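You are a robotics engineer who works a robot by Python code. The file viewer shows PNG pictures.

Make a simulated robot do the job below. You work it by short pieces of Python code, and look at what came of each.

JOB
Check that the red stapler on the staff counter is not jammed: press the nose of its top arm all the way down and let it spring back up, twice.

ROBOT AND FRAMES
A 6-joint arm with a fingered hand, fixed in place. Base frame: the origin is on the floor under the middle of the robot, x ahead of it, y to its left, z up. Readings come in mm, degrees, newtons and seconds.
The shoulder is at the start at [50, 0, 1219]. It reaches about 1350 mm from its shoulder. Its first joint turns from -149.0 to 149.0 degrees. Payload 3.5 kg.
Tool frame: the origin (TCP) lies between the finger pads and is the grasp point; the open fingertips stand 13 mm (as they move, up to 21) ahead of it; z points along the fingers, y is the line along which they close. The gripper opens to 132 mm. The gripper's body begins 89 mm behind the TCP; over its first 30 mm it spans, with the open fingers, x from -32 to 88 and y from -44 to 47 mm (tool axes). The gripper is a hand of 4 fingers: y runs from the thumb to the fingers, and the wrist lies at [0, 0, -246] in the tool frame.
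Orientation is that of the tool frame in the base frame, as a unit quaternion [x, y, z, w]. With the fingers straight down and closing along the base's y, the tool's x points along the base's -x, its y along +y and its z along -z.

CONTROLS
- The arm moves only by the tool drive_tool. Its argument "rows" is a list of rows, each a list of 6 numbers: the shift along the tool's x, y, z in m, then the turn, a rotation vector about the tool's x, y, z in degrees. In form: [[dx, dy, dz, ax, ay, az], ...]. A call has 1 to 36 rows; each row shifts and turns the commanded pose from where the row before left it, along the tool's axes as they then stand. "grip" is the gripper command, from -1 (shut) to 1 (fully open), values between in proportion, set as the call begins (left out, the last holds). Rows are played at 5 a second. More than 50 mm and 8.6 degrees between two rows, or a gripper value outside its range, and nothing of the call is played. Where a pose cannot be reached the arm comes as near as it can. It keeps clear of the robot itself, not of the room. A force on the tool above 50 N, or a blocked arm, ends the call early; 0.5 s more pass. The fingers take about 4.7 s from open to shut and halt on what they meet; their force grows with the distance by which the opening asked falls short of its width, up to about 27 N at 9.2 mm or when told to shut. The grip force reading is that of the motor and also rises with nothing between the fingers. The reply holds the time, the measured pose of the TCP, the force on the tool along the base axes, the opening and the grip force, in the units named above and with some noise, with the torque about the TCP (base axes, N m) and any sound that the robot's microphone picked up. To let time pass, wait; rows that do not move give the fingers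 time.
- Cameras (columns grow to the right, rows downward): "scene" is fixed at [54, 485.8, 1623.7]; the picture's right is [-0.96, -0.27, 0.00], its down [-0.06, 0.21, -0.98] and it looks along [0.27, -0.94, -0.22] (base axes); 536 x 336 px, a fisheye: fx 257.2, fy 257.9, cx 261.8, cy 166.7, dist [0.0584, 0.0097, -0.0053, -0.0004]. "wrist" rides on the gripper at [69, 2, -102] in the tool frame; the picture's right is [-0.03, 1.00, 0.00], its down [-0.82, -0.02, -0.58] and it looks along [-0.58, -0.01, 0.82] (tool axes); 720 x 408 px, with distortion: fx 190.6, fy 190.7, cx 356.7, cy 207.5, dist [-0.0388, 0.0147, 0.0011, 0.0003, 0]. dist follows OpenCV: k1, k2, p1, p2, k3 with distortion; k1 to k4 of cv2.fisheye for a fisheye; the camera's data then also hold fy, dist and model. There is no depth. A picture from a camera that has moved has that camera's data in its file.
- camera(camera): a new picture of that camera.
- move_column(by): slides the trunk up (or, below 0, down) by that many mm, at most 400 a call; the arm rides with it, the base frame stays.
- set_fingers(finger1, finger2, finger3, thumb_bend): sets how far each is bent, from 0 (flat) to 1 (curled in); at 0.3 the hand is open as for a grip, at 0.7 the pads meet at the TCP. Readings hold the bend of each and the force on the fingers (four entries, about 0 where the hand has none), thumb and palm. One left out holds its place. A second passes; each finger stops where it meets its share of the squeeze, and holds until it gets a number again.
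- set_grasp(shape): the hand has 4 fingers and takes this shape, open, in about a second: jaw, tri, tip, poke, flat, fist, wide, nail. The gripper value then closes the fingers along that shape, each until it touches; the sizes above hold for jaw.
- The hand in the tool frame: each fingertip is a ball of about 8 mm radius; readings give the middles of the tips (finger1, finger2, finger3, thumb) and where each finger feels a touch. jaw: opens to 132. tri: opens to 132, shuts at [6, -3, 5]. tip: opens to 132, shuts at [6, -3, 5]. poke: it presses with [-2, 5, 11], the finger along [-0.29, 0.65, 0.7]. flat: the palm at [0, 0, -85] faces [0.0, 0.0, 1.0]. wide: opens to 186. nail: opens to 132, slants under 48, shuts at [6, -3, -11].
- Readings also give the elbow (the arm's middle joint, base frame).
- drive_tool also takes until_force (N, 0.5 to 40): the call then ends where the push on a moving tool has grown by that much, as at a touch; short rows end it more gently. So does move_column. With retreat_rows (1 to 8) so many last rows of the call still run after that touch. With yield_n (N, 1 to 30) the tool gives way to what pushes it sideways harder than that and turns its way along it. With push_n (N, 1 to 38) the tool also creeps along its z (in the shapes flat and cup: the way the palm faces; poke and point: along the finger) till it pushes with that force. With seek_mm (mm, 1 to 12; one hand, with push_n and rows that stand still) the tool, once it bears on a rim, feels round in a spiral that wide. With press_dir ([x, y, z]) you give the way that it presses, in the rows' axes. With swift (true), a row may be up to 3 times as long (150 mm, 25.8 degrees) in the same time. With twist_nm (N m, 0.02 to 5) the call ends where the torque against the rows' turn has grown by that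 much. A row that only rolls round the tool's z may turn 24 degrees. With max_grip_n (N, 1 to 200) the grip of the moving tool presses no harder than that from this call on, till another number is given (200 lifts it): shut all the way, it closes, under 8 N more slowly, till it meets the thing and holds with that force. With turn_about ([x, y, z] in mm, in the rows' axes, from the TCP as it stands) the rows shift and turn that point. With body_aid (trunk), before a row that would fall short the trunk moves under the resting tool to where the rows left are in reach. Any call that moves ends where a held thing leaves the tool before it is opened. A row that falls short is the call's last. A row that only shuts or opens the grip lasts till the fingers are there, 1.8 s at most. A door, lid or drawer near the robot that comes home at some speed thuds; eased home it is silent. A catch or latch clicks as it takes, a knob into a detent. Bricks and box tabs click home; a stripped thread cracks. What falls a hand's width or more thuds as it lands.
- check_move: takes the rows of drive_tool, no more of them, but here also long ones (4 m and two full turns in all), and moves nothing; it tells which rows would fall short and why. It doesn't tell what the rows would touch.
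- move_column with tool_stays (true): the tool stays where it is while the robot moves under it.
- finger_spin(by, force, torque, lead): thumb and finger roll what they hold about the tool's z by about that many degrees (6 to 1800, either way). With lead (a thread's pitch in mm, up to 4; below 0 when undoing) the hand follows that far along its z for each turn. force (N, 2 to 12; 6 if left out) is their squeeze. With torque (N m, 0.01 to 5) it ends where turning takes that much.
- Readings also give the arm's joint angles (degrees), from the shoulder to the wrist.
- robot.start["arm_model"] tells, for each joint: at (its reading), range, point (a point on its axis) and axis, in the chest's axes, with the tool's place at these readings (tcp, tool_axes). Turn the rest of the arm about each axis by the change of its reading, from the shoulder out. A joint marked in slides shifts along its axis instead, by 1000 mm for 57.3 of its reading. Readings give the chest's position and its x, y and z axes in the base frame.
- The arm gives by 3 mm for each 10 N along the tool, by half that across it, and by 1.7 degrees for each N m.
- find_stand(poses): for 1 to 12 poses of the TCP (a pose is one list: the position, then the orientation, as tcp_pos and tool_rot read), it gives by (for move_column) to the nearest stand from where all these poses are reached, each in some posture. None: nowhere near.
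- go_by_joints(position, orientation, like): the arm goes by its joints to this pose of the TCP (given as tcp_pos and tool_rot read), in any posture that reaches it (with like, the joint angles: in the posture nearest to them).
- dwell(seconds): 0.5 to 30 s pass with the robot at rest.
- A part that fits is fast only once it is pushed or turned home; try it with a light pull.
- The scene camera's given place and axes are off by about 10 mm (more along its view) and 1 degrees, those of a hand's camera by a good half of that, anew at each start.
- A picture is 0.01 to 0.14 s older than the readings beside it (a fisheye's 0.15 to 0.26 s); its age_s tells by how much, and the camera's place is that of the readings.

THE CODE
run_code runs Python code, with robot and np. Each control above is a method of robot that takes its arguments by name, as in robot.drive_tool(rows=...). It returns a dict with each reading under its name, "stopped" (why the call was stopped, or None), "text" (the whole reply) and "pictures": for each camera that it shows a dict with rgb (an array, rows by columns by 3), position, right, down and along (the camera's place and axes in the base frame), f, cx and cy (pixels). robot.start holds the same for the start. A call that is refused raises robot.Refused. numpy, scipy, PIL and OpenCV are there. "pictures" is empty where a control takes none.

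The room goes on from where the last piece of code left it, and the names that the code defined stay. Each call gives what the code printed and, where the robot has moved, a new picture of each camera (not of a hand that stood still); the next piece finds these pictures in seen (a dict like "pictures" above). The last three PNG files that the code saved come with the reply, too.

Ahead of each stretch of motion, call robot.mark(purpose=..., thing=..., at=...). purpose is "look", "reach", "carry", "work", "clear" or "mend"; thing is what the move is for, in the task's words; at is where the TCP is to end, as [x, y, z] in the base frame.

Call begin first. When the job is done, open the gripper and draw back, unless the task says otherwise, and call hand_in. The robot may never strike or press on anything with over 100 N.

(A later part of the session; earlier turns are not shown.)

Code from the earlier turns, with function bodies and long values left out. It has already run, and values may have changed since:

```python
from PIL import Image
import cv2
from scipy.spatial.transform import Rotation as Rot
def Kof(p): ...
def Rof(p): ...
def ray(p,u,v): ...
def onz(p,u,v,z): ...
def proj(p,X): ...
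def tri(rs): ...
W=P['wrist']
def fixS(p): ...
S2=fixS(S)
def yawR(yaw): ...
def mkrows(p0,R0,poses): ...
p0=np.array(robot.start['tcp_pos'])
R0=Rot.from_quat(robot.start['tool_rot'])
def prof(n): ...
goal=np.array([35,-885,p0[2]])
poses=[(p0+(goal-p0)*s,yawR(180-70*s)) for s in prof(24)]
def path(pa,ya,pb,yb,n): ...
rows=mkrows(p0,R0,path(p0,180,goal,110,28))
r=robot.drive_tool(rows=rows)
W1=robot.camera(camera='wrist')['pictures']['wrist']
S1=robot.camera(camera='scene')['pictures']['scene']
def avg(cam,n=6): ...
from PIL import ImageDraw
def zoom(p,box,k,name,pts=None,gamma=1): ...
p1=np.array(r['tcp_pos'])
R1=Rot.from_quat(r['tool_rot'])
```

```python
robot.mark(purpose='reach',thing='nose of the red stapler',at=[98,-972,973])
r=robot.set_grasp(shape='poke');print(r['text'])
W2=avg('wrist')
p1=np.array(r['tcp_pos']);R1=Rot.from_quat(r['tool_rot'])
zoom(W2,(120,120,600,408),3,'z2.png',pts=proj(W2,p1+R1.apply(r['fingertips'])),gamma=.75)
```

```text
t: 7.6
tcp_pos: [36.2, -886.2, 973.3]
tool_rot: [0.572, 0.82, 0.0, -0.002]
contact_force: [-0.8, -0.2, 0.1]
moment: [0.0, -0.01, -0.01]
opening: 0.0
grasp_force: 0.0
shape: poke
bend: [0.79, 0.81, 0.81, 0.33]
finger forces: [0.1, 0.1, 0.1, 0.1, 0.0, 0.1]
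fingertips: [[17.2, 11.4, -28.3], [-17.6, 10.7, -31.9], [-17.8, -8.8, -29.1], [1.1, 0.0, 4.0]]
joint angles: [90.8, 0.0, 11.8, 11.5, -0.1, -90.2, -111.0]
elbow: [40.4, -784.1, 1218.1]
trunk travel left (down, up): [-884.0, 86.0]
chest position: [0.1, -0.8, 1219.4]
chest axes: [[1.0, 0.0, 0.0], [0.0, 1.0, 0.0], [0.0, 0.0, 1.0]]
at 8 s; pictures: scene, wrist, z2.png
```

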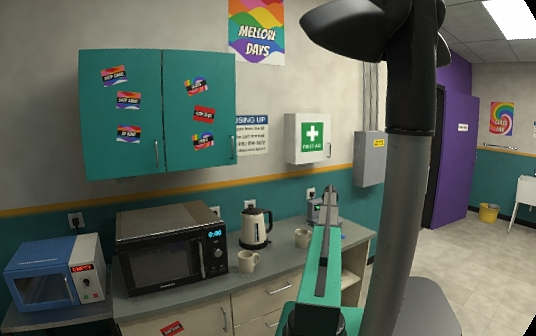

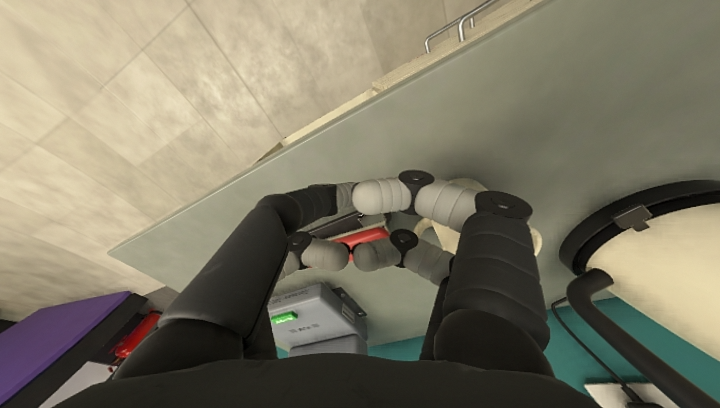

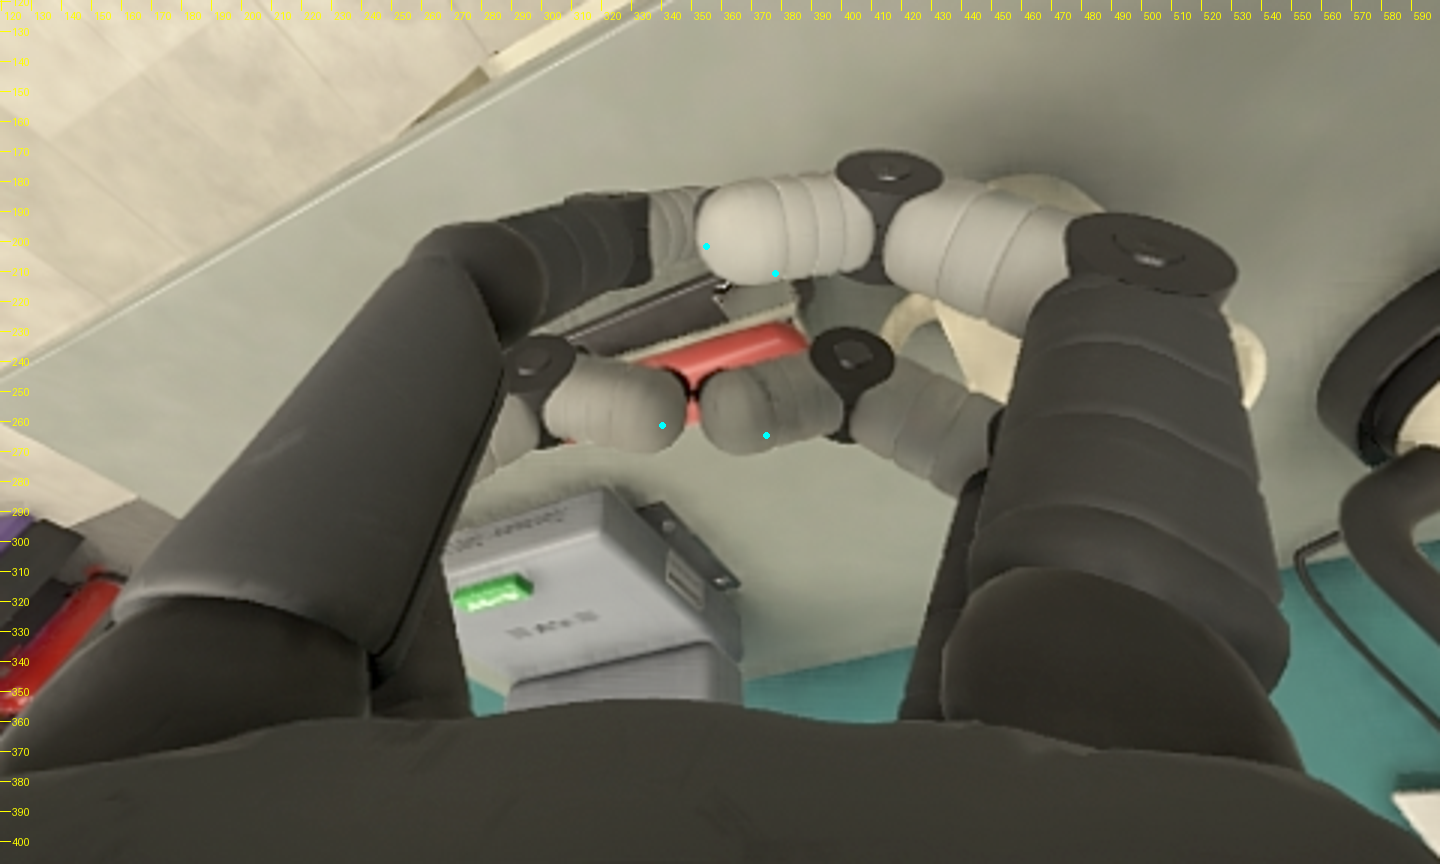

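```python
from scipy.optimize import least_squares
T=np.array([[17.9,72.8,5.2],[-18.6,73.8,4.8],[-17.7,-73.8,4.5],[17.9,-73.6,4.6],[17.2,11.4,-28.3],[-17.6,10.7,-31.9],[-17.8,-8.8,-29.1]])
O=np.array([[471,167.5],[456,215.5],[249.5,221.5],[228.5,174.5],[369.5,197],[367.5,256.5],[334.5,256.5]])
Rw=R1.inv().as_matrix()@Rof(W2); tw=R1.inv().apply(W2['position']-p1); print(tw)
def camtool(x):
    M=Rot.from_rotvec(x[3:],degrees=True).as_matrix()@Rw
    q=dict(W2);q.update(position=tw+x[:3],right=M[:,0],down=M[:,1],along=M[:,2]);return q
f=least_squares(lambda x:np.r_[((proj(camtool(x),T)-O)/1.2).ravel(),x[:3]/5,x[3:]/.5],np.zeros(6),diff_step=None,x_scale=1)
xc=f.x;print(np.round(xc,2).tolist(),proj(camtool(xc),T)-O)
def fixW(p):
    Rt=Rof(p)@np.linalg.inv(Rw)
    M=Rt@Rot.from_rotvec(xc[3:],degrees=True).as_matrix()@Rw
    q=dict(p);q.update(position=p['position']+Rt@xc[:3],right=M[:,0],down=M[:,1],along=M[:,2]);return q
A=fixW(W1);B=fixW(W)
print('corner',tri([ray(S2,376,232),ray(A,107,253)]))
print('green',tri([ray(S2,331.8,221.5),ray(A,284,318)]))
print('blue',tri([ray(S2,341,236),ray(A,262,245)]))
for z in (840,850,860):
    print(z,'edgeA',[onz(A,*uv,z) for uv in((107,253),(300,146),(500,28))],'edgeB',[onz(B,*uv,z) for uv in((130,20),(290,145),(440,265))])
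    a=onz(A,375,201.5,z);b=onz(A,298,234,z);ax=(a-b)/np.linalg.norm(a-b);nr=np.array([ax[1],-ax[0],0])
    print('  near edge',a,b,np.degrees(np.arctan2(ax[1],ax[0])))
    for n,uv,dz in(('base end',(387,208),0),('base far',(388.5,221),3),('anvil nn',(380,207.5),11),('anvil nh',(357,216),11),('base hinge end',(294.5,240),8)):
        X=onz(A,*uv,z+dz);print('  ',n,X,round((X-a)@ax,1),round((X-a)@nr,1))
z=850;a=onz(A,375,201.5,z);b=onz(A,298,234,z);ax=(a-b)/np.linalg.norm(a-b);nr=np.array([ax[1],-ax[0],0])
def onplane(p,u,v,off):
    o,d=ray(p,u,v);t=(off-(o-a)@nr)/(d@nr);X=o+t*d;return X,round((X-a)@ax,1)
for n,uv,off in(('hl nose',(379,232.5),8),('hl mid',(340,245),8),('hl back',(293,255.5),8),('far nose',(386,247.5),33),('far mid',(350,260.5),33),('far back',(302,268),33),('low nose',(376,226.5),3),('low back',(295,248.5),3),('tip',(389,236),19)):
    print(n,onplane(A,*uv,off))
for uv in((426,208),(429,196),(437,186),(448,180),(462,177.5),(475,181),(485,190)): print('mug base',onz(A,*uv,850))
for uv in((408,245),(415,261),(432,268),(448,262)): print('handle',[onz(A,*uv,z) for z in(900,915,930)])
print('rim',onz(A,541.5,240,945))
```

```text
[  70.3    2.7 -100.5]
[-6.37, 4.24, -0.94, 0.23, 0.51, 0.44] [[-1.2 -1.3]
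 [ 0.  -0.2]
 [-1.  -1.6]
 [ 0.  -0.2]
 [ 0.9  3. ]
 [ 1.5  1.1]
 [-0.7 -1.9]]
corner (array([ -305.9, -1186.8,   864. ]), [np.float64(3.877684633492062), np.float64(3.8776846334921578)])
green (array([  19.3, -828.2, 1074. ]), [np.float64(1.6613253379769226), np.float64(1.6613253379767552)])
blue (array([  -53.8, -1066.6,   875.8]), [np.float64(4.105458907313492), np.float64(4.1054589073135945)])
840 edgeA [array([ -336.3, -1219.8,   840. ]), array([ -24.7, -912.6,  840. ]), array([ 132.8, -745.8,  840. ])] edgeB [array([ 438.4, -460.7,  840. ]), array([ 554.2, -343.2,  840. ]), array([ 790.2, -109.6,  840. ])]
  near edge [  92.6 -959.5  840. ] [   -5.6 -1059.6   840. ] 45.594404249073705
   base end [ 113.8 -964.6  840. ] 11.2 18.8
   base far [ 124.6 -984.7  843. ] 4.5 40.5
   anvil nn [  99.7 -960.4  851. ] 4.3 5.7
   anvil nh [  73.3 -985.1  851. ] -31.8 4.2
   base hinge end [   -8.3 -1066.9   848. ] -147.3 3.1
850 edgeA [array([ -321.1, -1203. ,   850. ]), array([ -22.8, -908.9,  850. ]), array([ 128. , -749.2,  850. ])] edgeB [array([ 440.5, -452.1,  850. ]), array([ 551.3, -339.6,  850. ]), array([ 777.3, -115.9,  850. ])]
  near edge [  89.5 -953.7  850. ] [   -4.4 -1049.6   850. ] 45.59440424907368
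   base end [ 109.9 -958.6  850. ] 10.8 18.0
   base far [ 120.2 -977.7  853. ] 4.3 38.7
   anvil nn [  96.1 -954.3  861. ] 4.2 5.1
   anvil nh [  71.  -977.9  861. ] -30.3 3.7
   base hinge end [   -7.  -1056.2   858. ] -140.7 2.8
860 edgeA [array([ -305.9, -1186.2,   860. ]), array([ -20.8, -905.1,  860. ]), array([ 123.2, -752.5,  860. ])] edgeB [array([ 442.6, -443.4,  860. ]), array([ 548.5, -336. ,  860. ]), array([ 764.4, -122.2,  860. ])]
  near edge [  86.5 -948.   860. ] [   -3.3 -1039.6   860. ] 45.59440424907368
   base end [ 105.9 -952.6  860. ] 10.3 17.2
   base far [ 115.7 -970.8  863. ] 4.1 36.9
   anvil nn [  92.6 -948.2  871. ] 4.1 4.6
   anvil nh [  68.6 -970.7  871. ] -28.8 3.2
   base hinge end [   -5.7 -1045.5   868. ] -134.1 2.4
hl nose (array([  93.2, -961.4,  905. ]), np.float64(-2.9))
hl mid (array([  55.4, -999.9,  901.4]), np.float64(-56.9))
hl back (array([   -1.2, -1057.8,   886.6]), np.float64(-137.9))
far nose (array([ 109.9, -980. ,  907.3]), np.float64(-4.5))
far mid (array([   74.2, -1016.6,   908.2]), np.float64(-55.6))
far back (array([   15.9, -1076.1,   891. ]), np.float64(-139.0))
low nose (array([  88.8, -958.7,  898.6]), np.float64(-4.0))
low back (array([   -1.2, -1050.7,   879.2]), np.float64(-132.8))
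tip (array([ 106.9, -963.1,  904.7]), np.float64(5.5))
mug base [ 163.2 -940.8  850. ]
mug base [ 157.  -921.7  850. ]
mug base [ 159.2 -904.6  850. ]
mug base [ 168.2 -892.2  850. ]
mug base [ 183.6 -883.1  850. ]
mug base [ 203.2 -881.9  850. ]
mug base [ 225.  -888.8  850. ]
handle [array([ 139. , -973.6,  900. ]), array([ 128.9, -960.8,  915. ]), array([ 118.8, -948. ,  930. ])]
handle [array([ 162.6, -998.7,  900. ]), array([ 150.5, -983.7,  915. ]), array([ 138.3, -968.8,  930. ])]
handle [array([  193.3, -1004.7,   900. ]), array([ 178.5, -989.2,  915. ]), array([ 163.7, -973.7,  930. ])]
handle [array([ 207.9, -986.2,  900. ]), array([ 191.8, -972.3,  915. ]), array([ 175.8, -958.5,  930. ])]
rim [ 227.7 -889.2  945. ]
at 8 s; pictures: none, as the robot has not moved
```

```python
g2=np.array([93.5,-973,p0[2]])
rows=mkrows(goal,yawR(110),path(goal,110,g2,164,11))
c=robot.check_move(rows=rows)['text'];print(c)
if c.startswith('every'):
    robot.mark(purpose='reach',thing='nose of the red stapler',at=[float(x) for x in g2])
    r=robot.drive_tool(rows=rows);print(r['text'])
    W3=avg('wrist');C=fixW(W3)
    zoom(C,(220,90,420,250),7,'z.png',gamma=.75)
```

```text
every row is in reach
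fingertips at the last pose, as now bent (base frame): [[81.0, -957.0, 1002.0], [115.0, -969.0, 1005.0], [109.0, -987.0, 1003.0], [94.0, -973.0, 969.0]]
t: 10.4
tcp_pos: [94.7, -973.3, 973.1]
tool_rot: [0.14, 0.99, 0.001, -0.001]
contact_force: [-1.1, -0.4, 0.1]
moment: [0.01, 0.0, 0.0]
opening: 0.0
grasp_force: 0.0
shape: poke
bend: [0.8, 0.81, 0.8, 0.31]
finger forces: [0.0, 0.1, 0.0, 0.0, 0.1, 0.1]
fingertips: [[18.0, 11.1, -33.4], [-18.0, 10.8, -32.8], [-17.9, -11.6, -33.3], [0.7, 0.7, 4.6]]
joint angles: [87.3, 0.0, 14.3, 14.1, -0.2, -90.0, -161.3]
elbow: [92.5, -874.6, 1220.9]
joints allow a turn about the tool's z of: [330.0, -10.0]
trunk travel left (down, up): [-884.0, 86.0]
chest position: [0.1, -0.8, 1219.4]
chest axes: [[1.0, 0.0, 0.0], [0.0, 1.0, 0.0], [0.0, 0.0, 1.0]]
at 10 s; pictures: scene, wrist, z.png
```

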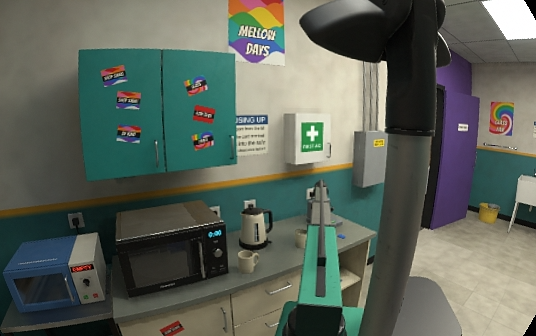

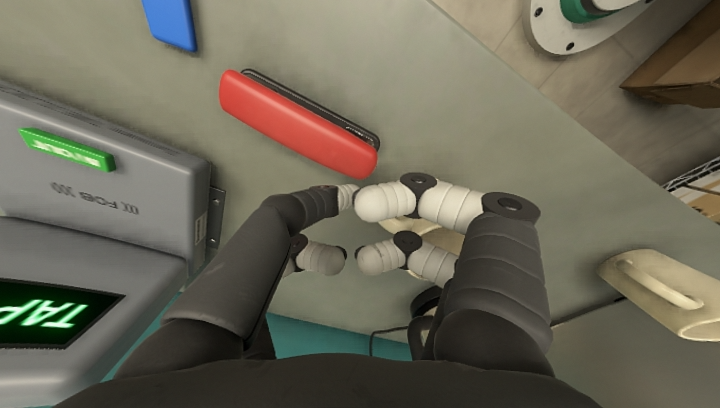

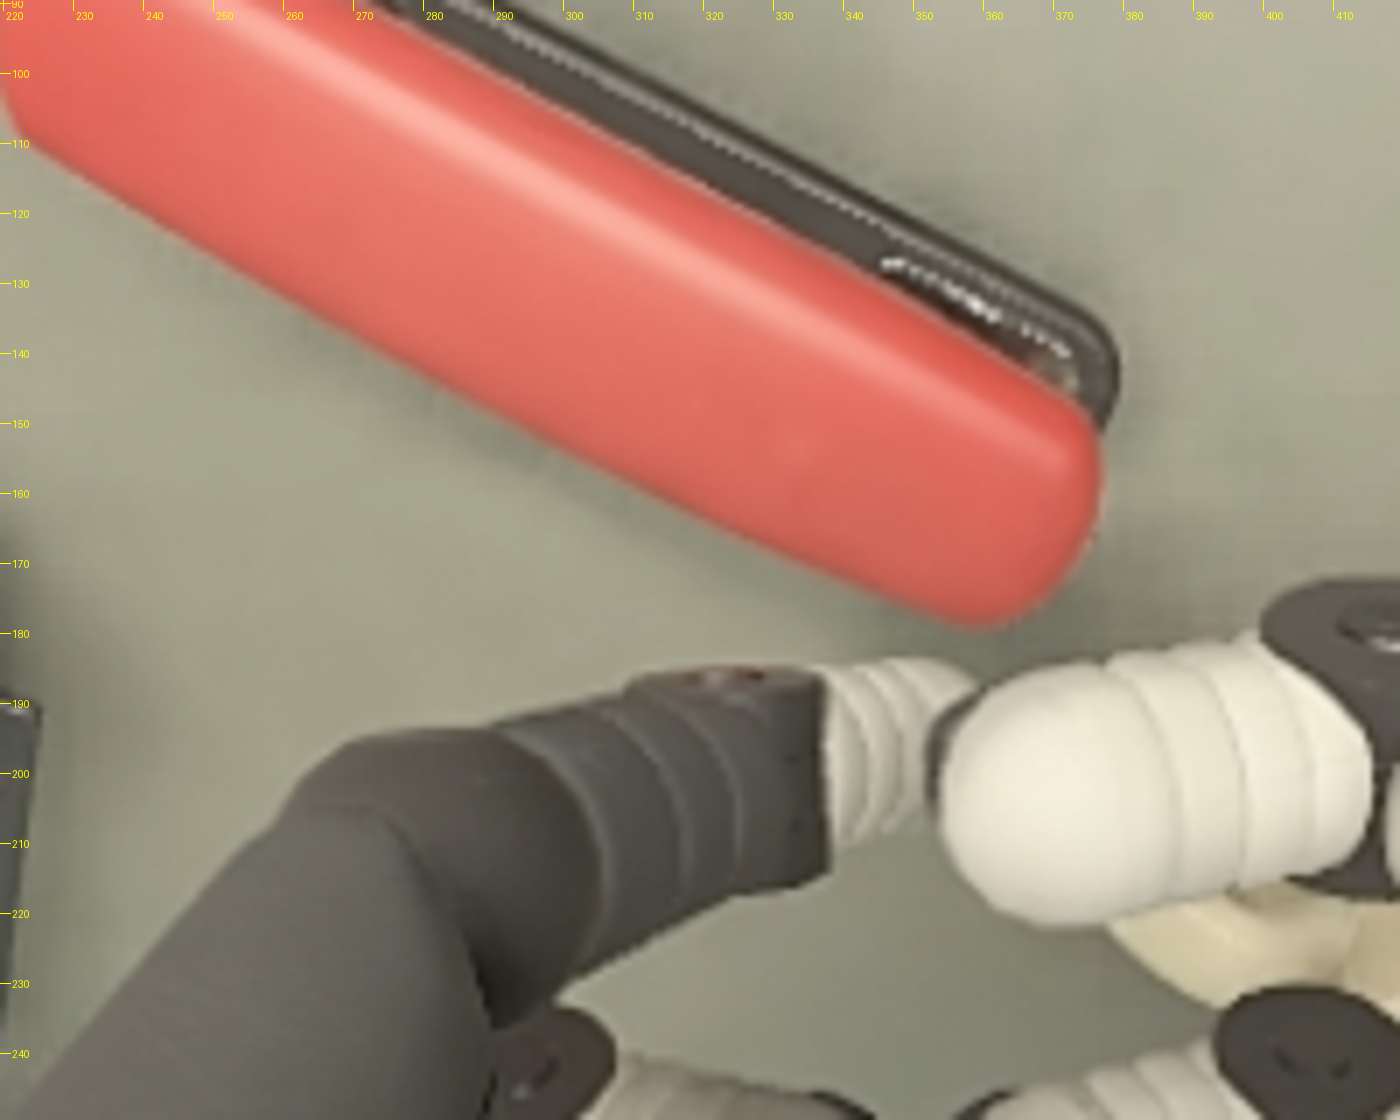

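```python
print('anvil nh',tri([ray(A,357.3,216),ray(C,345.7,126.7)]))
print('anvil nn',tri([ray(A,380,207.5),ray(C,373,140)]))
print('green',tri([ray(A,284,319),ray(C,66,152)]))
print('nose hl',tri([ray(A,379,232.5),ray(C,370,155)]))
print('nose far',tri([ray(A,386.5,247.3),ray(C,360,179)]))
p2=np.array(r['tcp_pos']);R2=Rot.from_quat(r['tool_rot']);tip=p2+R2.apply(r['fingertips'][3]);print(tip)
pts=proj(C,[[tip[0],tip[1],z] for z in (tip[2],920,915,910,905,900)]);print(pts)
zoom(C,(200,50,420,230),6,'z.png',pts=pts,gamma=.75)
zoom(A,(280,180,460,290),8,'z2.png',pts=proj(A,[[tip[0],tip[1],z] for z in (920,915,910,905,900,862)]),gamma=.75)
for z in (905,910):
    print([onz(C,*uv,z) for uv in((365,142.5),(350,176.5),(373,170),(250,76),(235,116))])
```

```text
anvil nh (array([  71.2, -975.3,  864.5]), [np.float64(0.6671227697065373), np.float64(0.6671227697065389)])
anvil nn (array([  94.2, -951.7,  865.1]), [np.float64(0.49383900625213867), np.float64(0.4938390062521085)])
green (array([    6.2, -1225.2,   901.7]), [np.float64(0.5218752462755489), np.float64(0.5218752462754492)])
nose hl (array([  92. , -957.5,  909.9]), [np.float64(0.8711645966803507), np.float64(0.8711645966803424)])
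nose far (array([ 107.9, -972.1,  915.8]), [np.float64(1.7936360824330557), np.float64(1.7936360824329693)])
[  94.2 -972.4  968.5]
[[353.1 194.4]
 [354.2 165.5]
 [354.3 163.4]
 [354.4 161.3]
 [354.5 159.3]
 [354.5 157.4]]
[array([  82.5, -958.8,  905. ]), array([ 109.4, -982. ,  905. ]), array([ 109.7, -959. ,  905. ]), array([    8.5, -1026.1,   905. ]), array([   27.9, -1054.6,   905. ])]
[array([  81.1, -958.5,  910. ]), array([ 107.2, -981.1,  910. ]), array([ 107.5, -958.7,  910. ]), array([    9.2, -1023.9,   910. ]), array([   28.1, -1051.5,   910. ])]
at 10 s; pictures: z.png, z2.png
```

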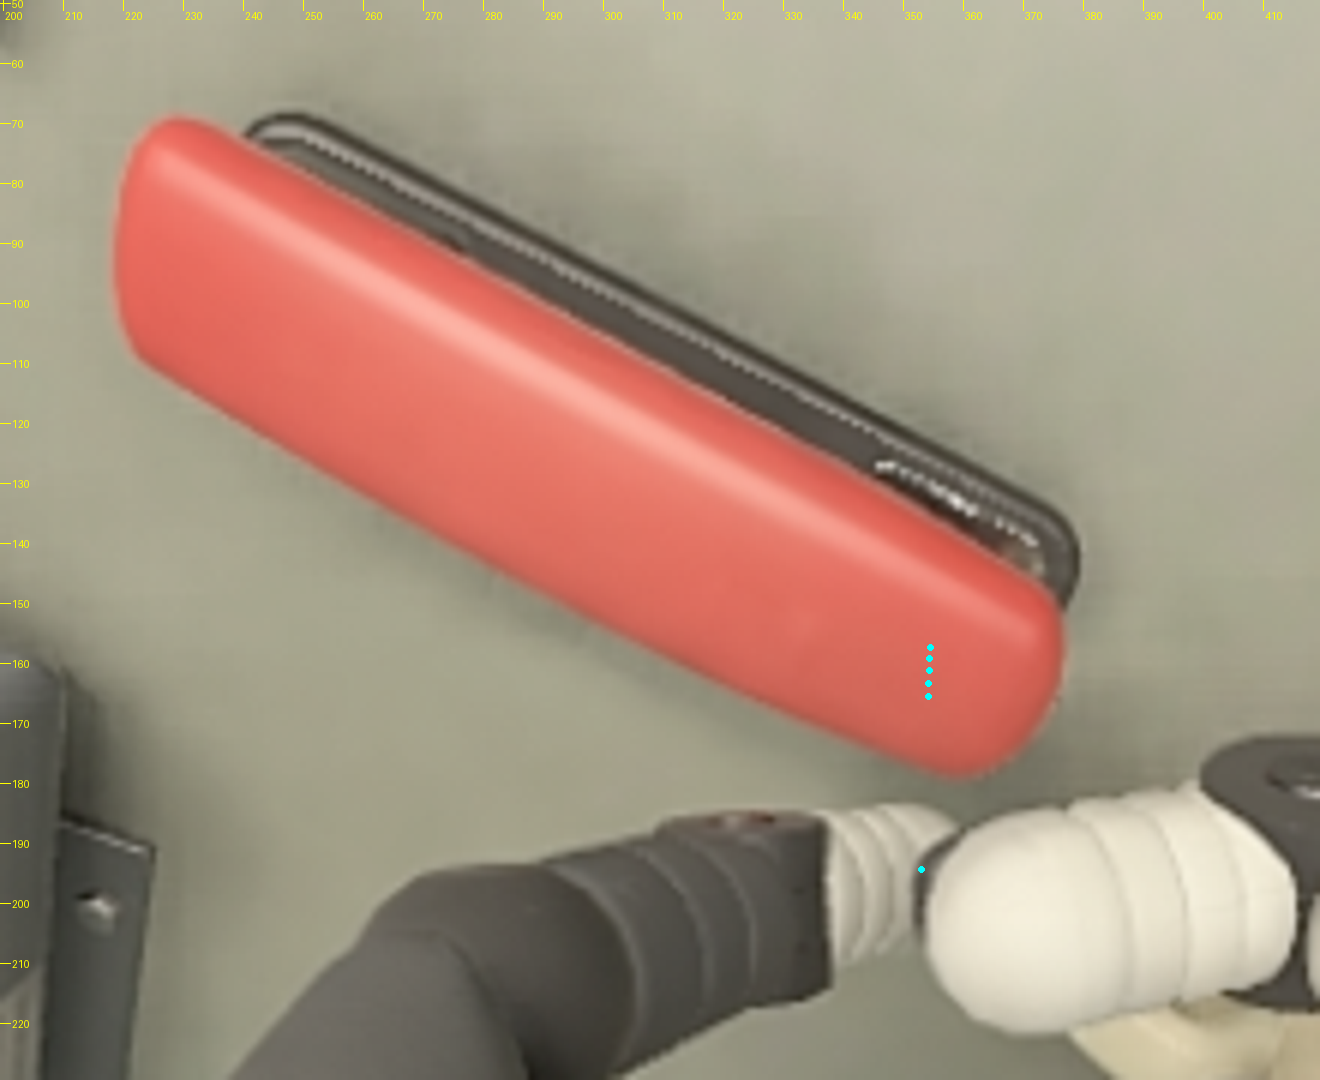

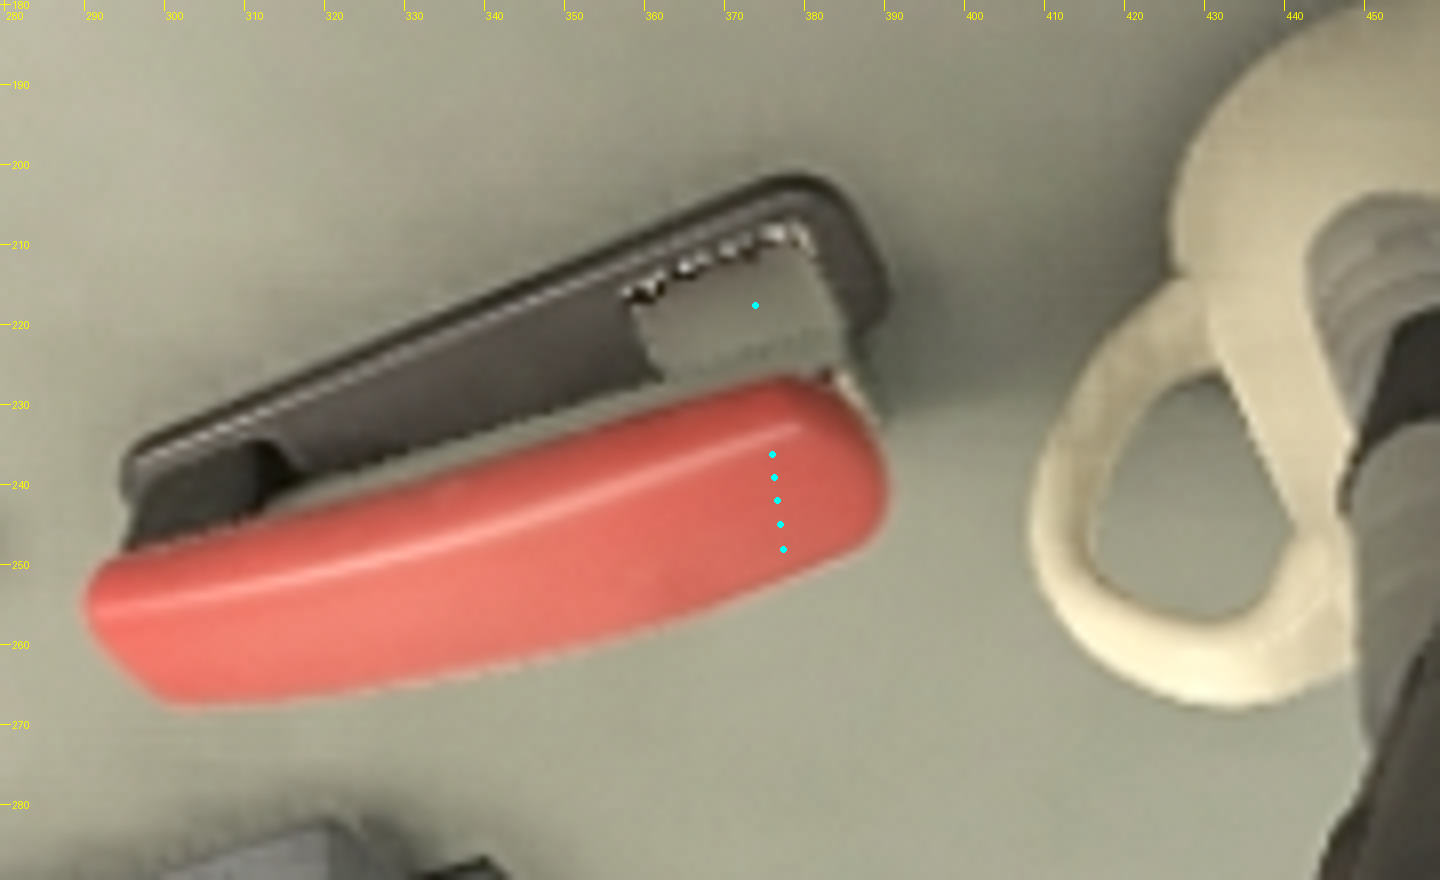

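```python
log=[]
def show(r):
    p=np.array(r['tcp_pos']);R=Rot.from_quat(r['tool_rot']);tip=p+R.apply(r['fingertips'][3])
    log.append((r['t'],tip,r['contact_force']));print(r['text']);print('TIP',tip)
robot.mark(purpose='work',thing='nose of the red stapler (first press)',at=[94,-973,900])
r=robot.move_column(by=-58,until_force=4);show(r)
W4=avg('wrist');zoom(W4,(160,60,460,260),5,'z.png',gamma=.75)
```

```text
t: 14.4
tcp_pos: [95.8, -971.2, 920.2]
tool_rot: [0.14, 0.99, 0.001, 0.0]
contact_force: [1.6, 1.4, 3.8]
moment: [0.0, 0.0, -0.02]
opening: 0.0
grasp_force: 0.1
shape: poke
bend: [0.8, 0.81, 0.8, 0.31]
finger forces: [0.0, 0.0, 0.0, 0.0, 4.0, 0.0]
fingertips: [[18.0, 11.1, -33.4], [-18.0, 10.8, -32.8], [-17.9, -11.6, -33.3], [0.6, 0.3, 4.8]]
touch: [-, -, -, [0.6, 1.6, 14.8]]
joint angles: [87.3, 0.0, 14.3, 14.0, -0.1, -90.1, -161.2]
elbow: [91.6, -872.2, 1164.6]
trunk travel left (down, up): [-830.0, 140.0]
chest position: [0.2, 0.7, 1165.8]
chest axes: [[1.0, 0.0, -0.0001], [0.0, 1.0, -0.0003], [0.0001, 0.0003, 1.0]]
stopped: the force on the tool changed by as much as was asked; the commanded pose is now the measured one
TIP [  95.3 -970.7  915.4]
at 14 s; pictures: scene, wrist, z.png
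```

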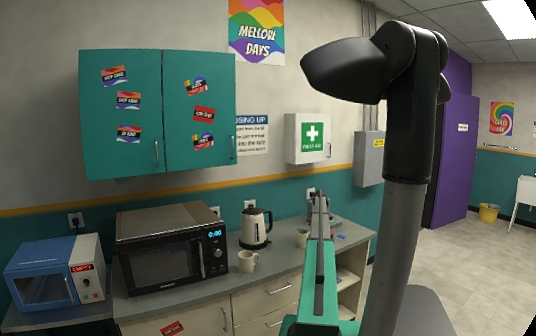

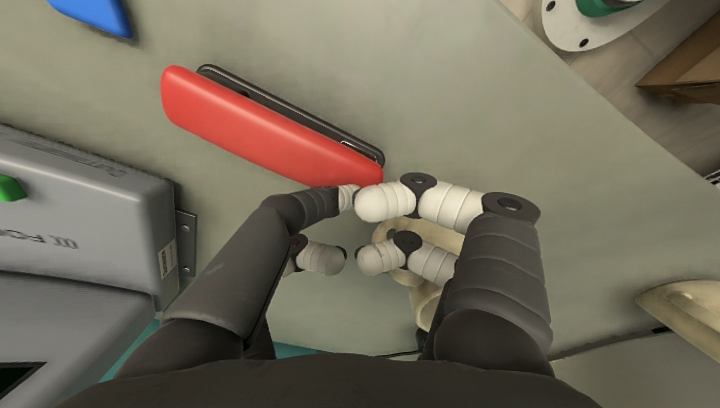

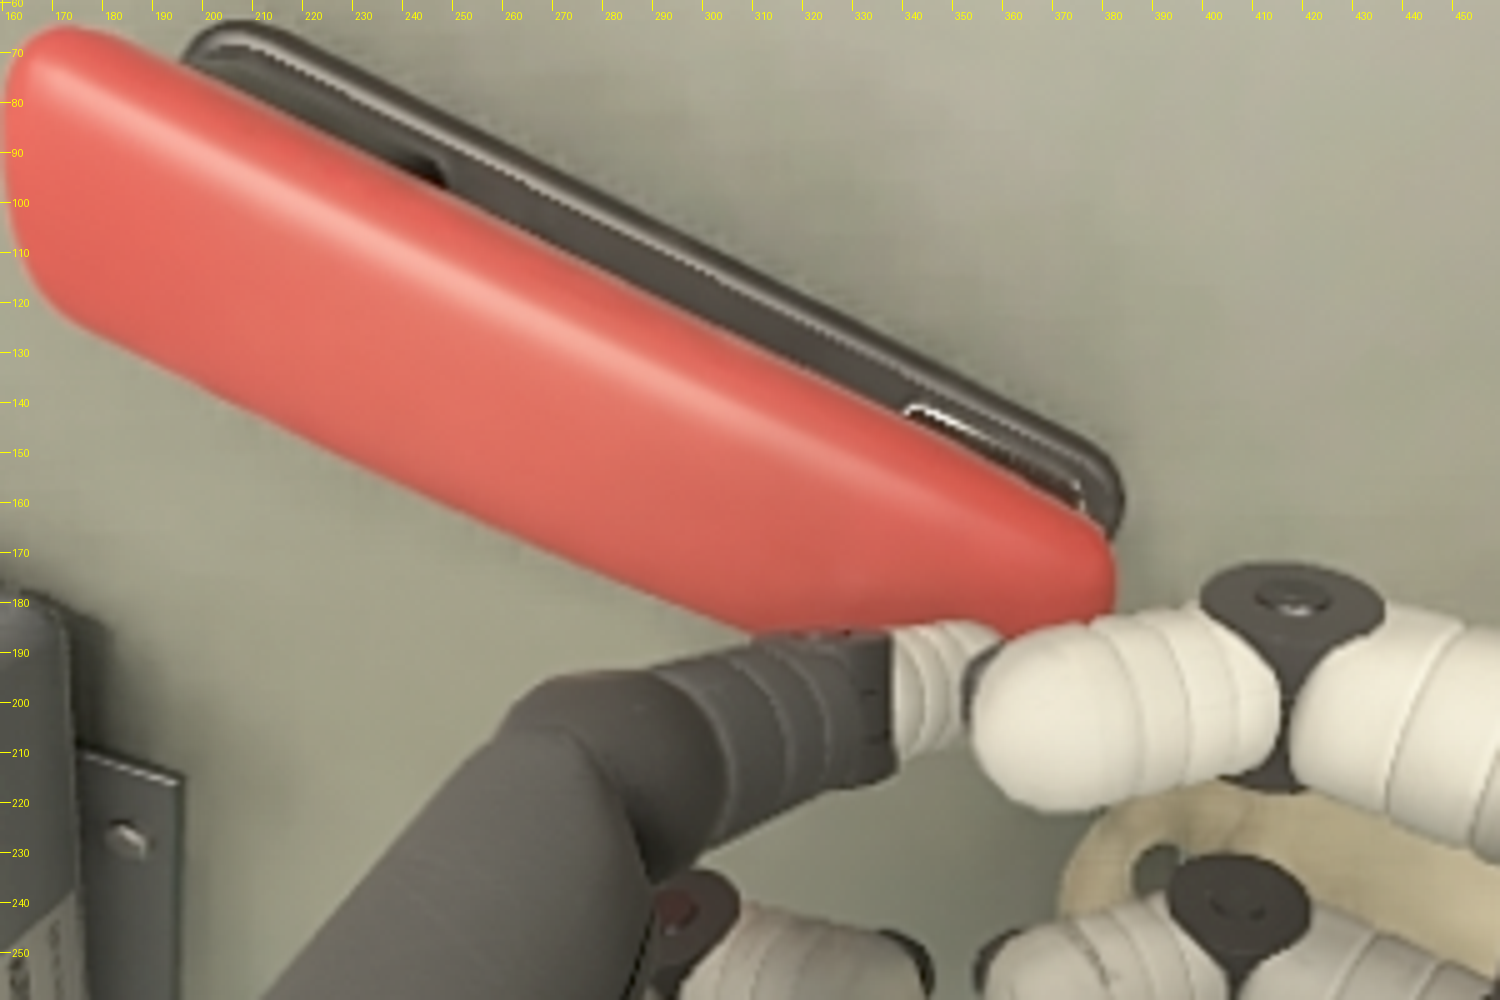

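```python
r=robot.move_column(by=-24,until_force=16);show(r)
W5=avg('wrist');zoom(W5,(140,60,460,260),5,'z.png',gamma=.75)
```

```text
t: 15.6
tcp_pos: [97.1, -972.5, 914.8]
tool_rot: [0.14, 0.99, 0.002, 0.0]
contact_force: [2.4, 0.8, 7.4]
moment: [0.02, -0.01, 0.0]
opening: 0.0
grasp_force: 0.0
shape: poke
bend: [0.8, 0.81, 0.8, 0.31]
finger forces: [0.0, 0.1, 0.0, 0.0, 7.6, 0.0]
fingertips: [[18.0, 11.1, -33.4], [-18.0, 10.8, -32.8], [-17.9, -11.6, -33.3], [0.1, 3.0, 4.1]]
touch: [-, -, -, [0.6, 3.3, 13.6]]
joint angles: [87.3, 0.0, 14.3, 14.1, -0.1, -90.2, -161.2]
elbow: [94.0, -873.3, 1161.7]
trunk travel left (down, up): [-826.0, 144.0]
chest position: [1.7, 0.6, 1160.2]
chest axes: [[1.0, 0.0, -0.0001], [0.0, 1.0, -0.001], [0.0001, 0.001, 1.0]]
heard: thud
stopped: the force on the tool changed by as much as was asked; the commanded pose is now the measured one
TIP [  97.8 -969.6  910.7]
at 16 s; pictures: scene, wrist, z.png
```

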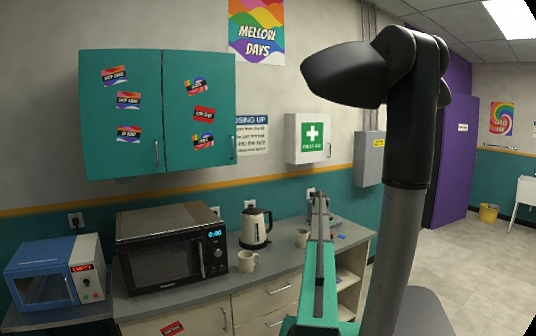

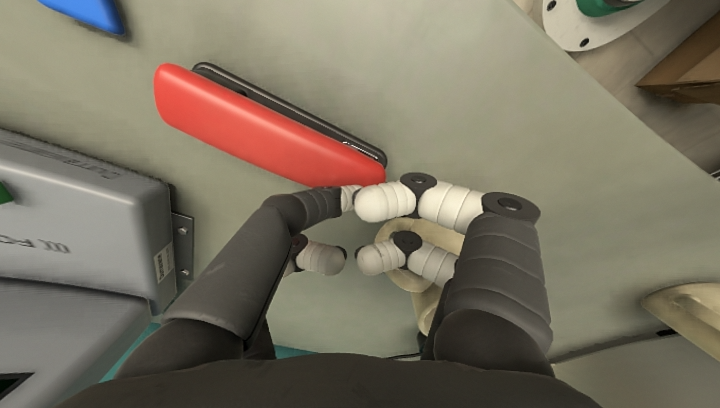

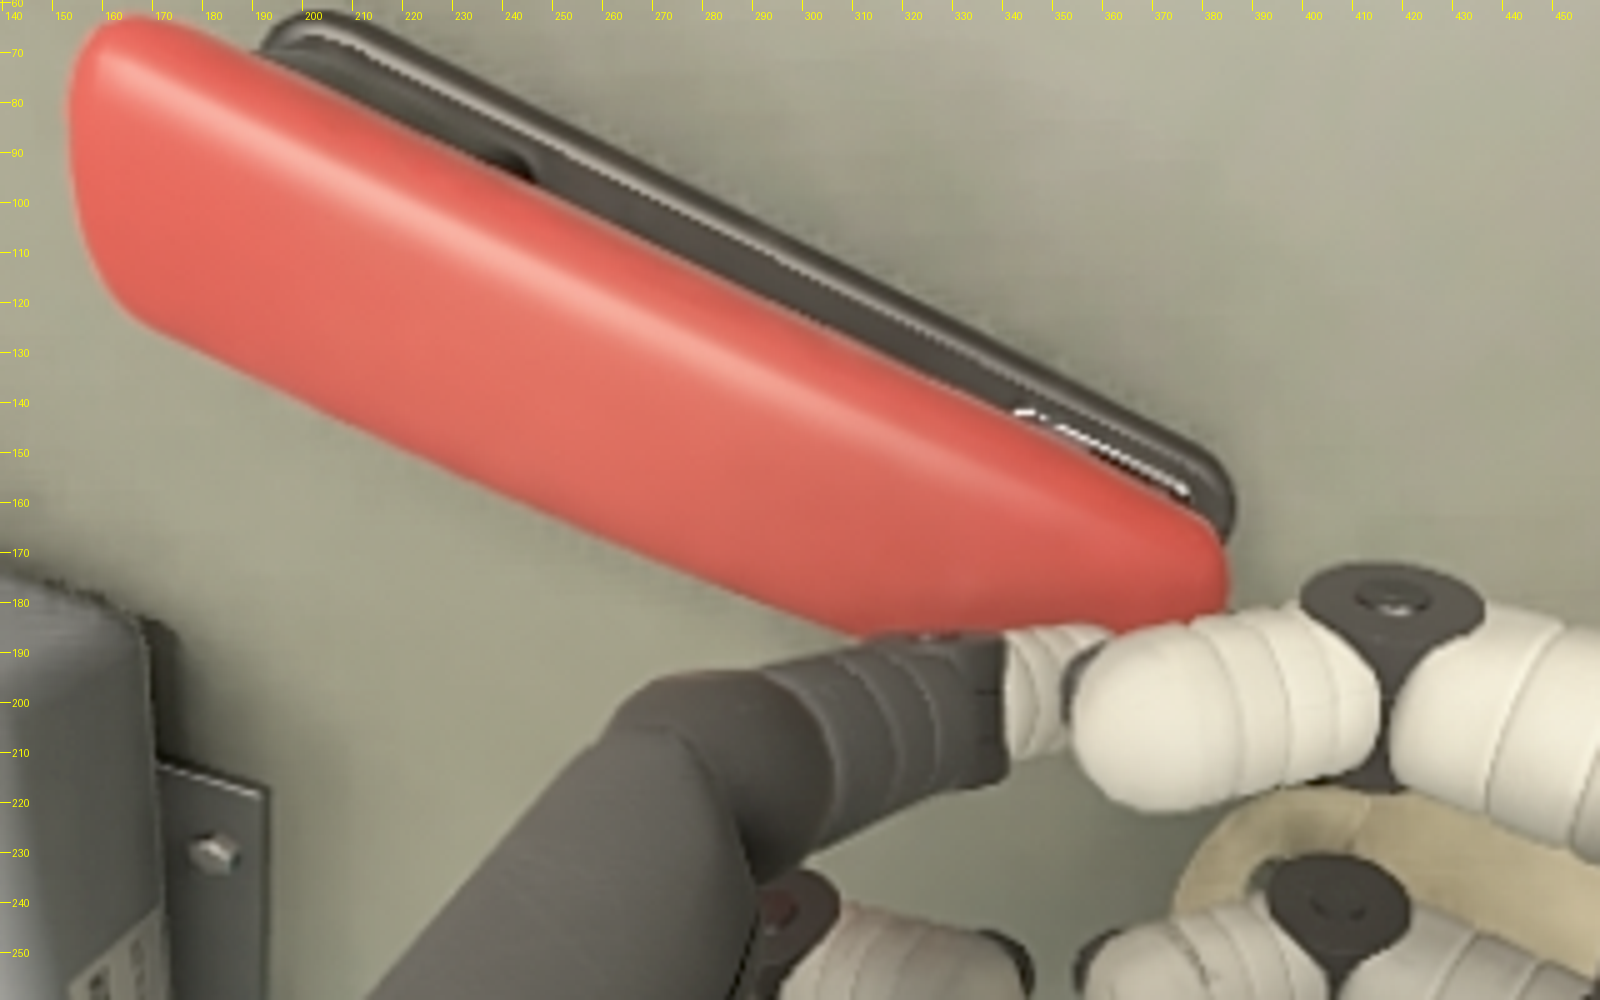

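```python
D=fixW(W4);E=fixW(W5)
def redmask(p):
    a=p['rgb'].astype(float);s=(a[...,0]-a[...,1])/(a[...,0]+a[...,1]+1)
    s=cv2.resize(s,None,fx=4,fy=4,interpolation=cv2.INTER_CUBIC)
    m=((s>.2)).astype(np.uint8);m[:, :400]=0;m[:,1700:]=0;m[1120:]=0
    cs,_=cv2.findContours(m,cv2.RETR_EXTERNAL,cv2.CHAIN_APPROX_NONE);c=max(cs,key=cv2.contourArea)[:,0]
    return (c+.5)/4-.5
views=dict(A=(A,(357.3,216),(375,201.5),(298,234)),C=(C,(345.7,126.7),(370,132),(256,69.8)),D=(D,(340.6,141.3),(374,149),(216,64.8)),E=(E,(342,141.8),(376,149.5),(212,62.8)))
for n,(p,an,e1,e2) in views.items():
    o0=onz(p,*an,864.5);a1=onz(p,*e1,855);b1=onz(p,*e2,855);ax1=(a1-b1)/np.linalg.norm(a1-b1);nr1=np.array([ax1[1],-ax1[0],0])
    print(n,'anvil',o0,'dir',round(np.degrees(np.arctan2(ax1[1],ax1[0])),1),'edge off',round((a1-o0)@nr1,1))
    c=redmask(p)
    for off in (-2,0):
        Q=[]
        for u,v in c[::2]:
            o,d=ray(p,u,v);X=o+d*(off-(o-o0)@nr1)/(d@nr1);Q.append([(X-o0)@ax1,X[2]])
        Q=np.array(Q)
        print('   off',off,[round(Q[abs(Q[:,0]-s)<2,1].min(),1) for s in(-90,-60,-30,0,20)])
zoom(A,(340,195,400,255),16,'z.png',gamma=.75)
for uv in((385,221),(365,226),(320,240)): print(onplane(A,*uv,8))
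```

```text
A anvil [  70.5 -975.3  864.5] dir 45.6 edge off -4.6
   off -2 [np.float64(883.9), np.float64(890.7), np.float64(896.0), np.float64(899.1), np.float64(901.8)]
   off 0 [np.float64(881.5), np.float64(888.8), np.float64(893.5), np.float64(896.6), np.float64(899.3)]
C anvil [  71.9 -975.3  864.5] dir 44.5 edge off -5.4
   off -2 [np.float64(879.8), np.float64(880.7), np.float64(881.7), np.float64(879.8), np.float64(883.5)]
   off 0 [np.float64(870.9), np.float64(871.8), np.float64(872.3), np.float64(870.4), np.float64(873.4)]
D anvil [  73.9 -975.2  864.5] dir 44.1 edge off -5.0
   off -2 [np.float64(880.6), np.float64(878.2), np.float64(876.3), np.float64(870.9), np.float64(870.9)]
   off 0 [np.float64(873.3), np.float64(871.4), np.float64(869.5), np.float64(863.9), np.float64(863.9)]
E anvil [  74.2 -973.8  864.5] dir 44.3 edge off -5.0
   off -2 [np.float64(880.6), np.float64(877.9), np.float64(874.8), np.float64(871.2), np.float64(868.9)]
   off 0 [np.float64(873.5), np.float64(870.3), np.float64(867.5), np.float64(864.3), np.float64(861.2)]
(array([ 100. , -954.4,  888.7]), np.float64(6.9))
(array([  80.8, -974.1,  883.4]), np.float64(-20.7))
(array([   30.5, -1025.4,   875.6]), np.float64(-92.5))
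at 16 s; pictures: z.png
```

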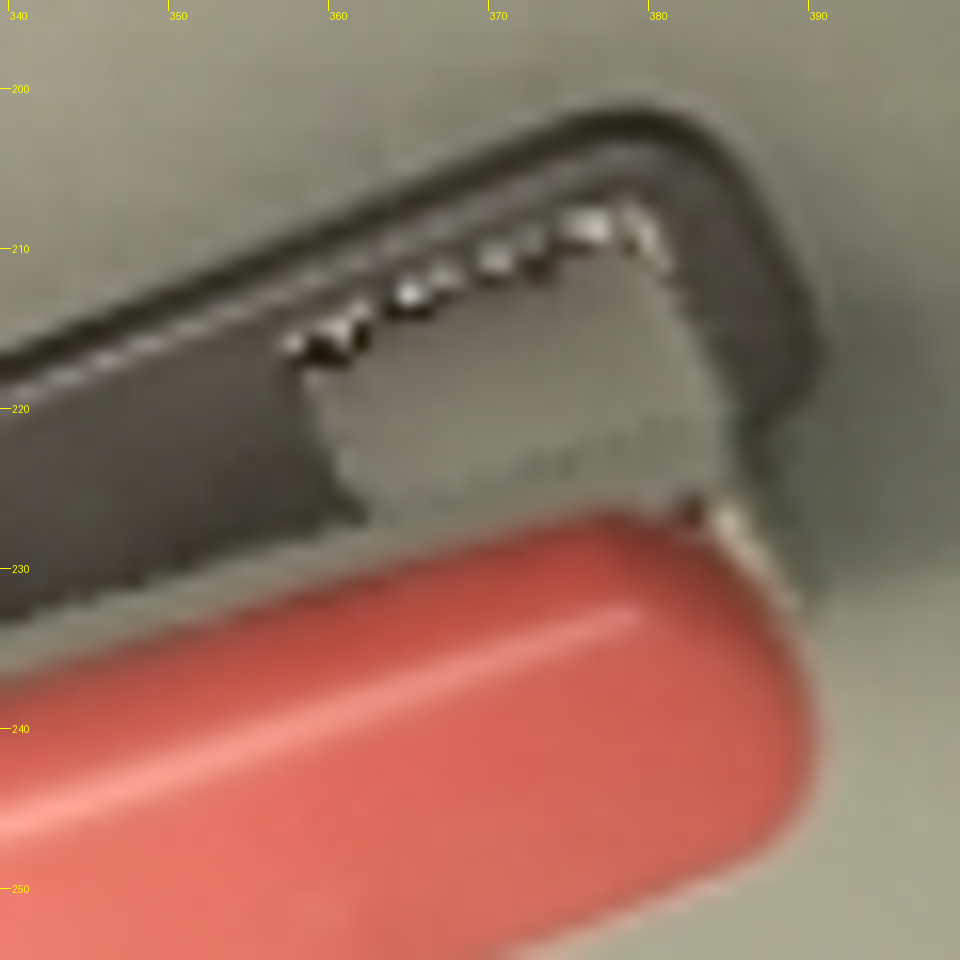

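```python
r=robot.move_column(by=-7,until_force=30);show(r)
W6=avg('wrist',3);zoom(W6,(140,60,460,260),5,'z.png',gamma=.75)
```

```text
t: 16.7
tcp_pos: [94.3, -975.2, 912.8]
tool_rot: [0.141, 0.99, 0.001, 0.0]
contact_force: [-0.3, -4.9, 43.1]
moment: [0.27, -0.05, -0.03]
opening: 0.0
grasp_force: 0.1
shape: poke
bend: [0.8, 0.81, 0.8, 0.31]
finger forces: [0.0, 0.0, 0.0, 0.0, 41.9, 0.1]
fingertips: [[18.0, 11.1, -33.4], [-18.0, 10.8, -32.8], [-17.9, -11.6, -33.3], [0.4, 5.7, 2.1]]
touch: [-, -, -, [1.2, 8.4, 12.4]]
joint angles: [87.3, 0.0, 14.4, 14.2, -0.1, -90.2, -161.2]
elbow: [90.6, -879.9, 1156.5]
trunk travel left (down, up): [-822.0, 148.0]
chest position: [-0.5, 3.2, 1155.6]
chest axes: [[1.0, 0.0, 0.0003], [0.0, 1.0, -0.0034], [-0.0003, 0.0034, 1.0]]
stopped: the force on the tool changed by as much as was asked; the commanded pose is now the measured one
TIP [  95.5 -969.6  910.7]
at 17 s; pictures: scene, wrist, z.png
```

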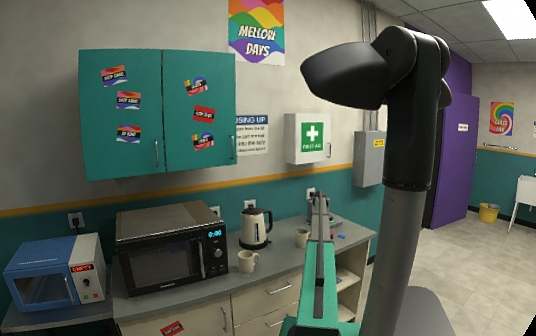

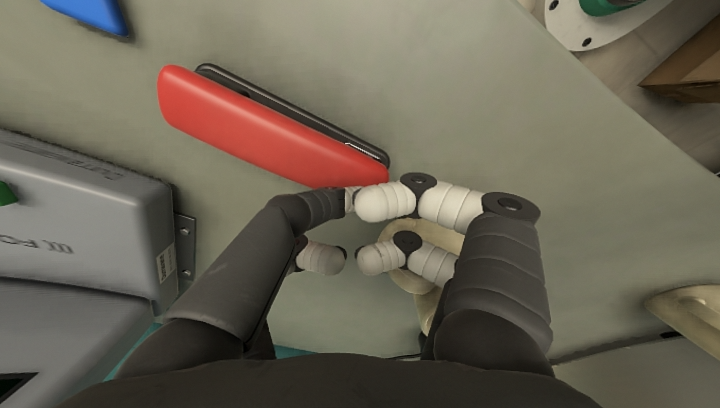

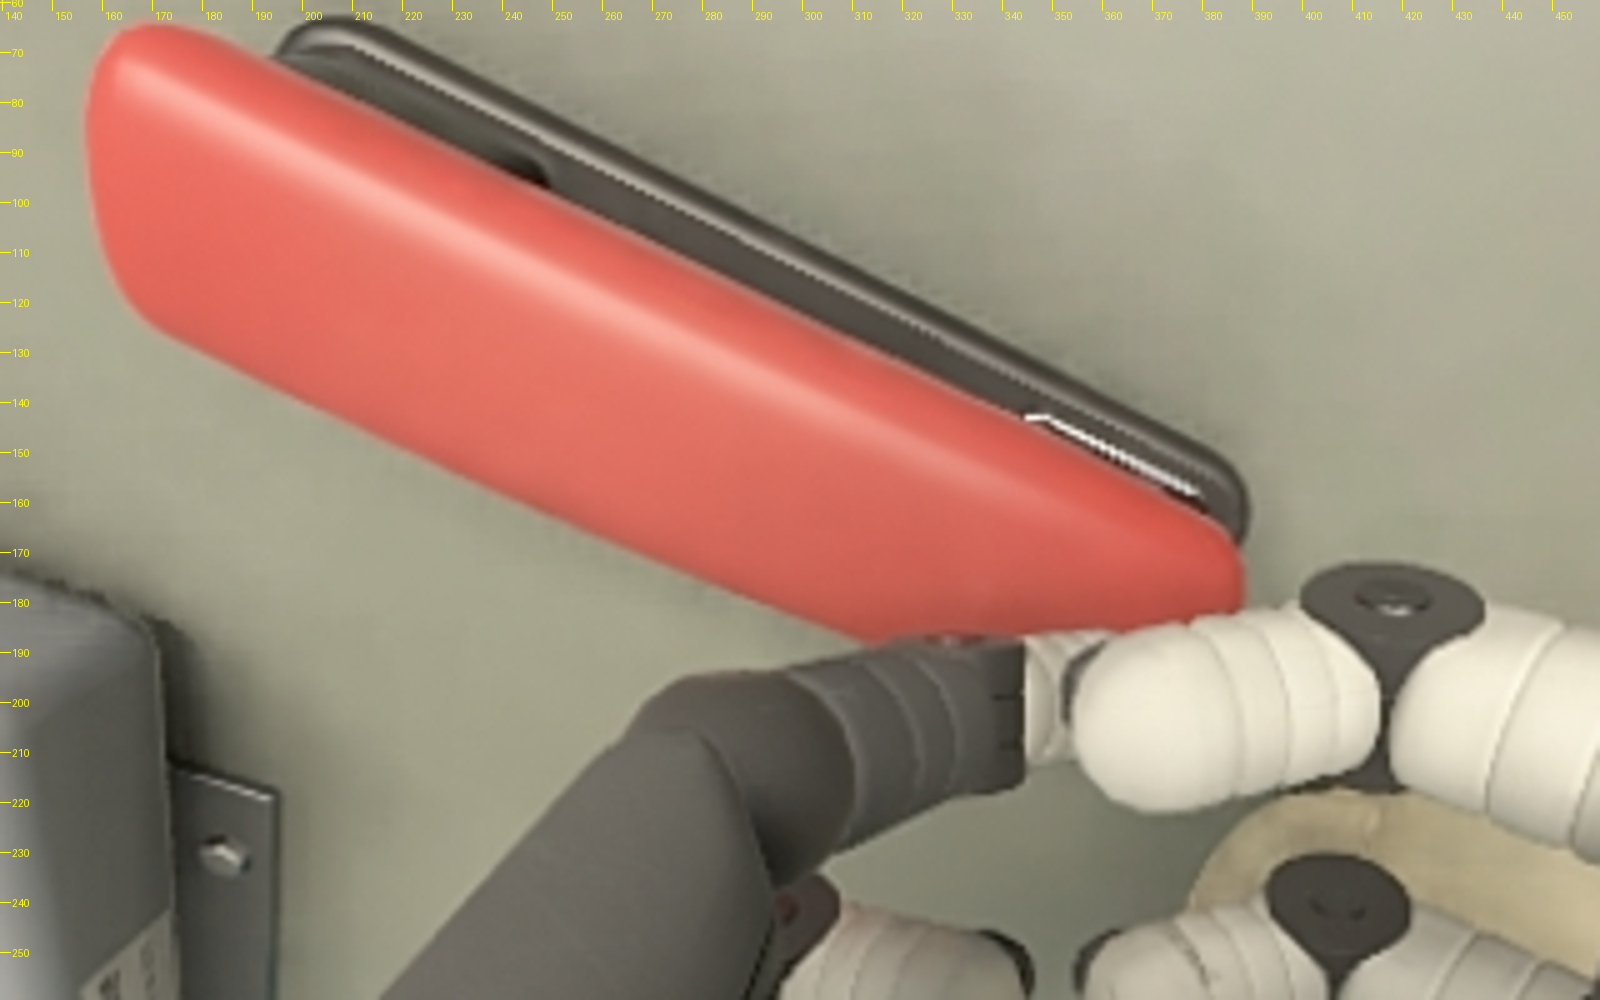

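```python
robot.mark(purpose='work',thing='nose of the red stapler (let it spring back)',at=[95,-973,940])
r=robot.move_column(by=30);show(r)
W7=avg('wrist',4);zoom(W7,(160,50,460,250),5,'z.png',gamma=.75)
```

```text
t: 17.7
tcp_pos: [94.0, -977.4, 940.4]
tool_rot: [0.14, 0.99, 0.001, -0.001]
contact_force: [-0.4, 0.3, 0.6]
moment: [-0.03, 0.0, -0.04]
opening: 0.0
grasp_force: 0.1
shape: poke
bend: [0.8, 0.81, 0.8, 0.27]
finger forces: [0.1, 0.0, 0.1, 0.0, 0.0, 0.0]
fingertips: [[18.0, 11.1, -33.4], [-18.0, 10.8, -32.8], [-17.9, -11.6, -33.3], [0.6, -8.3, 9.4]]
joint angles: [87.3, 0.0, 14.4, 14.2, -0.2, -90.0, -161.2]
elbow: [92.8, -878.8, 1188.4]
trunk travel left (down, up): [-852.0, 118.0]
chest position: [0.1, -0.7, 1187.7]
chest axes: [[1.0, 0.0, 0.0], [0.0, 1.0, 0.0001], [0.0, -0.0001, 1.0]]
TIP [  91.1 -985.2  931. ]
at 18 s; pictures: scene, wrist, z.png
```

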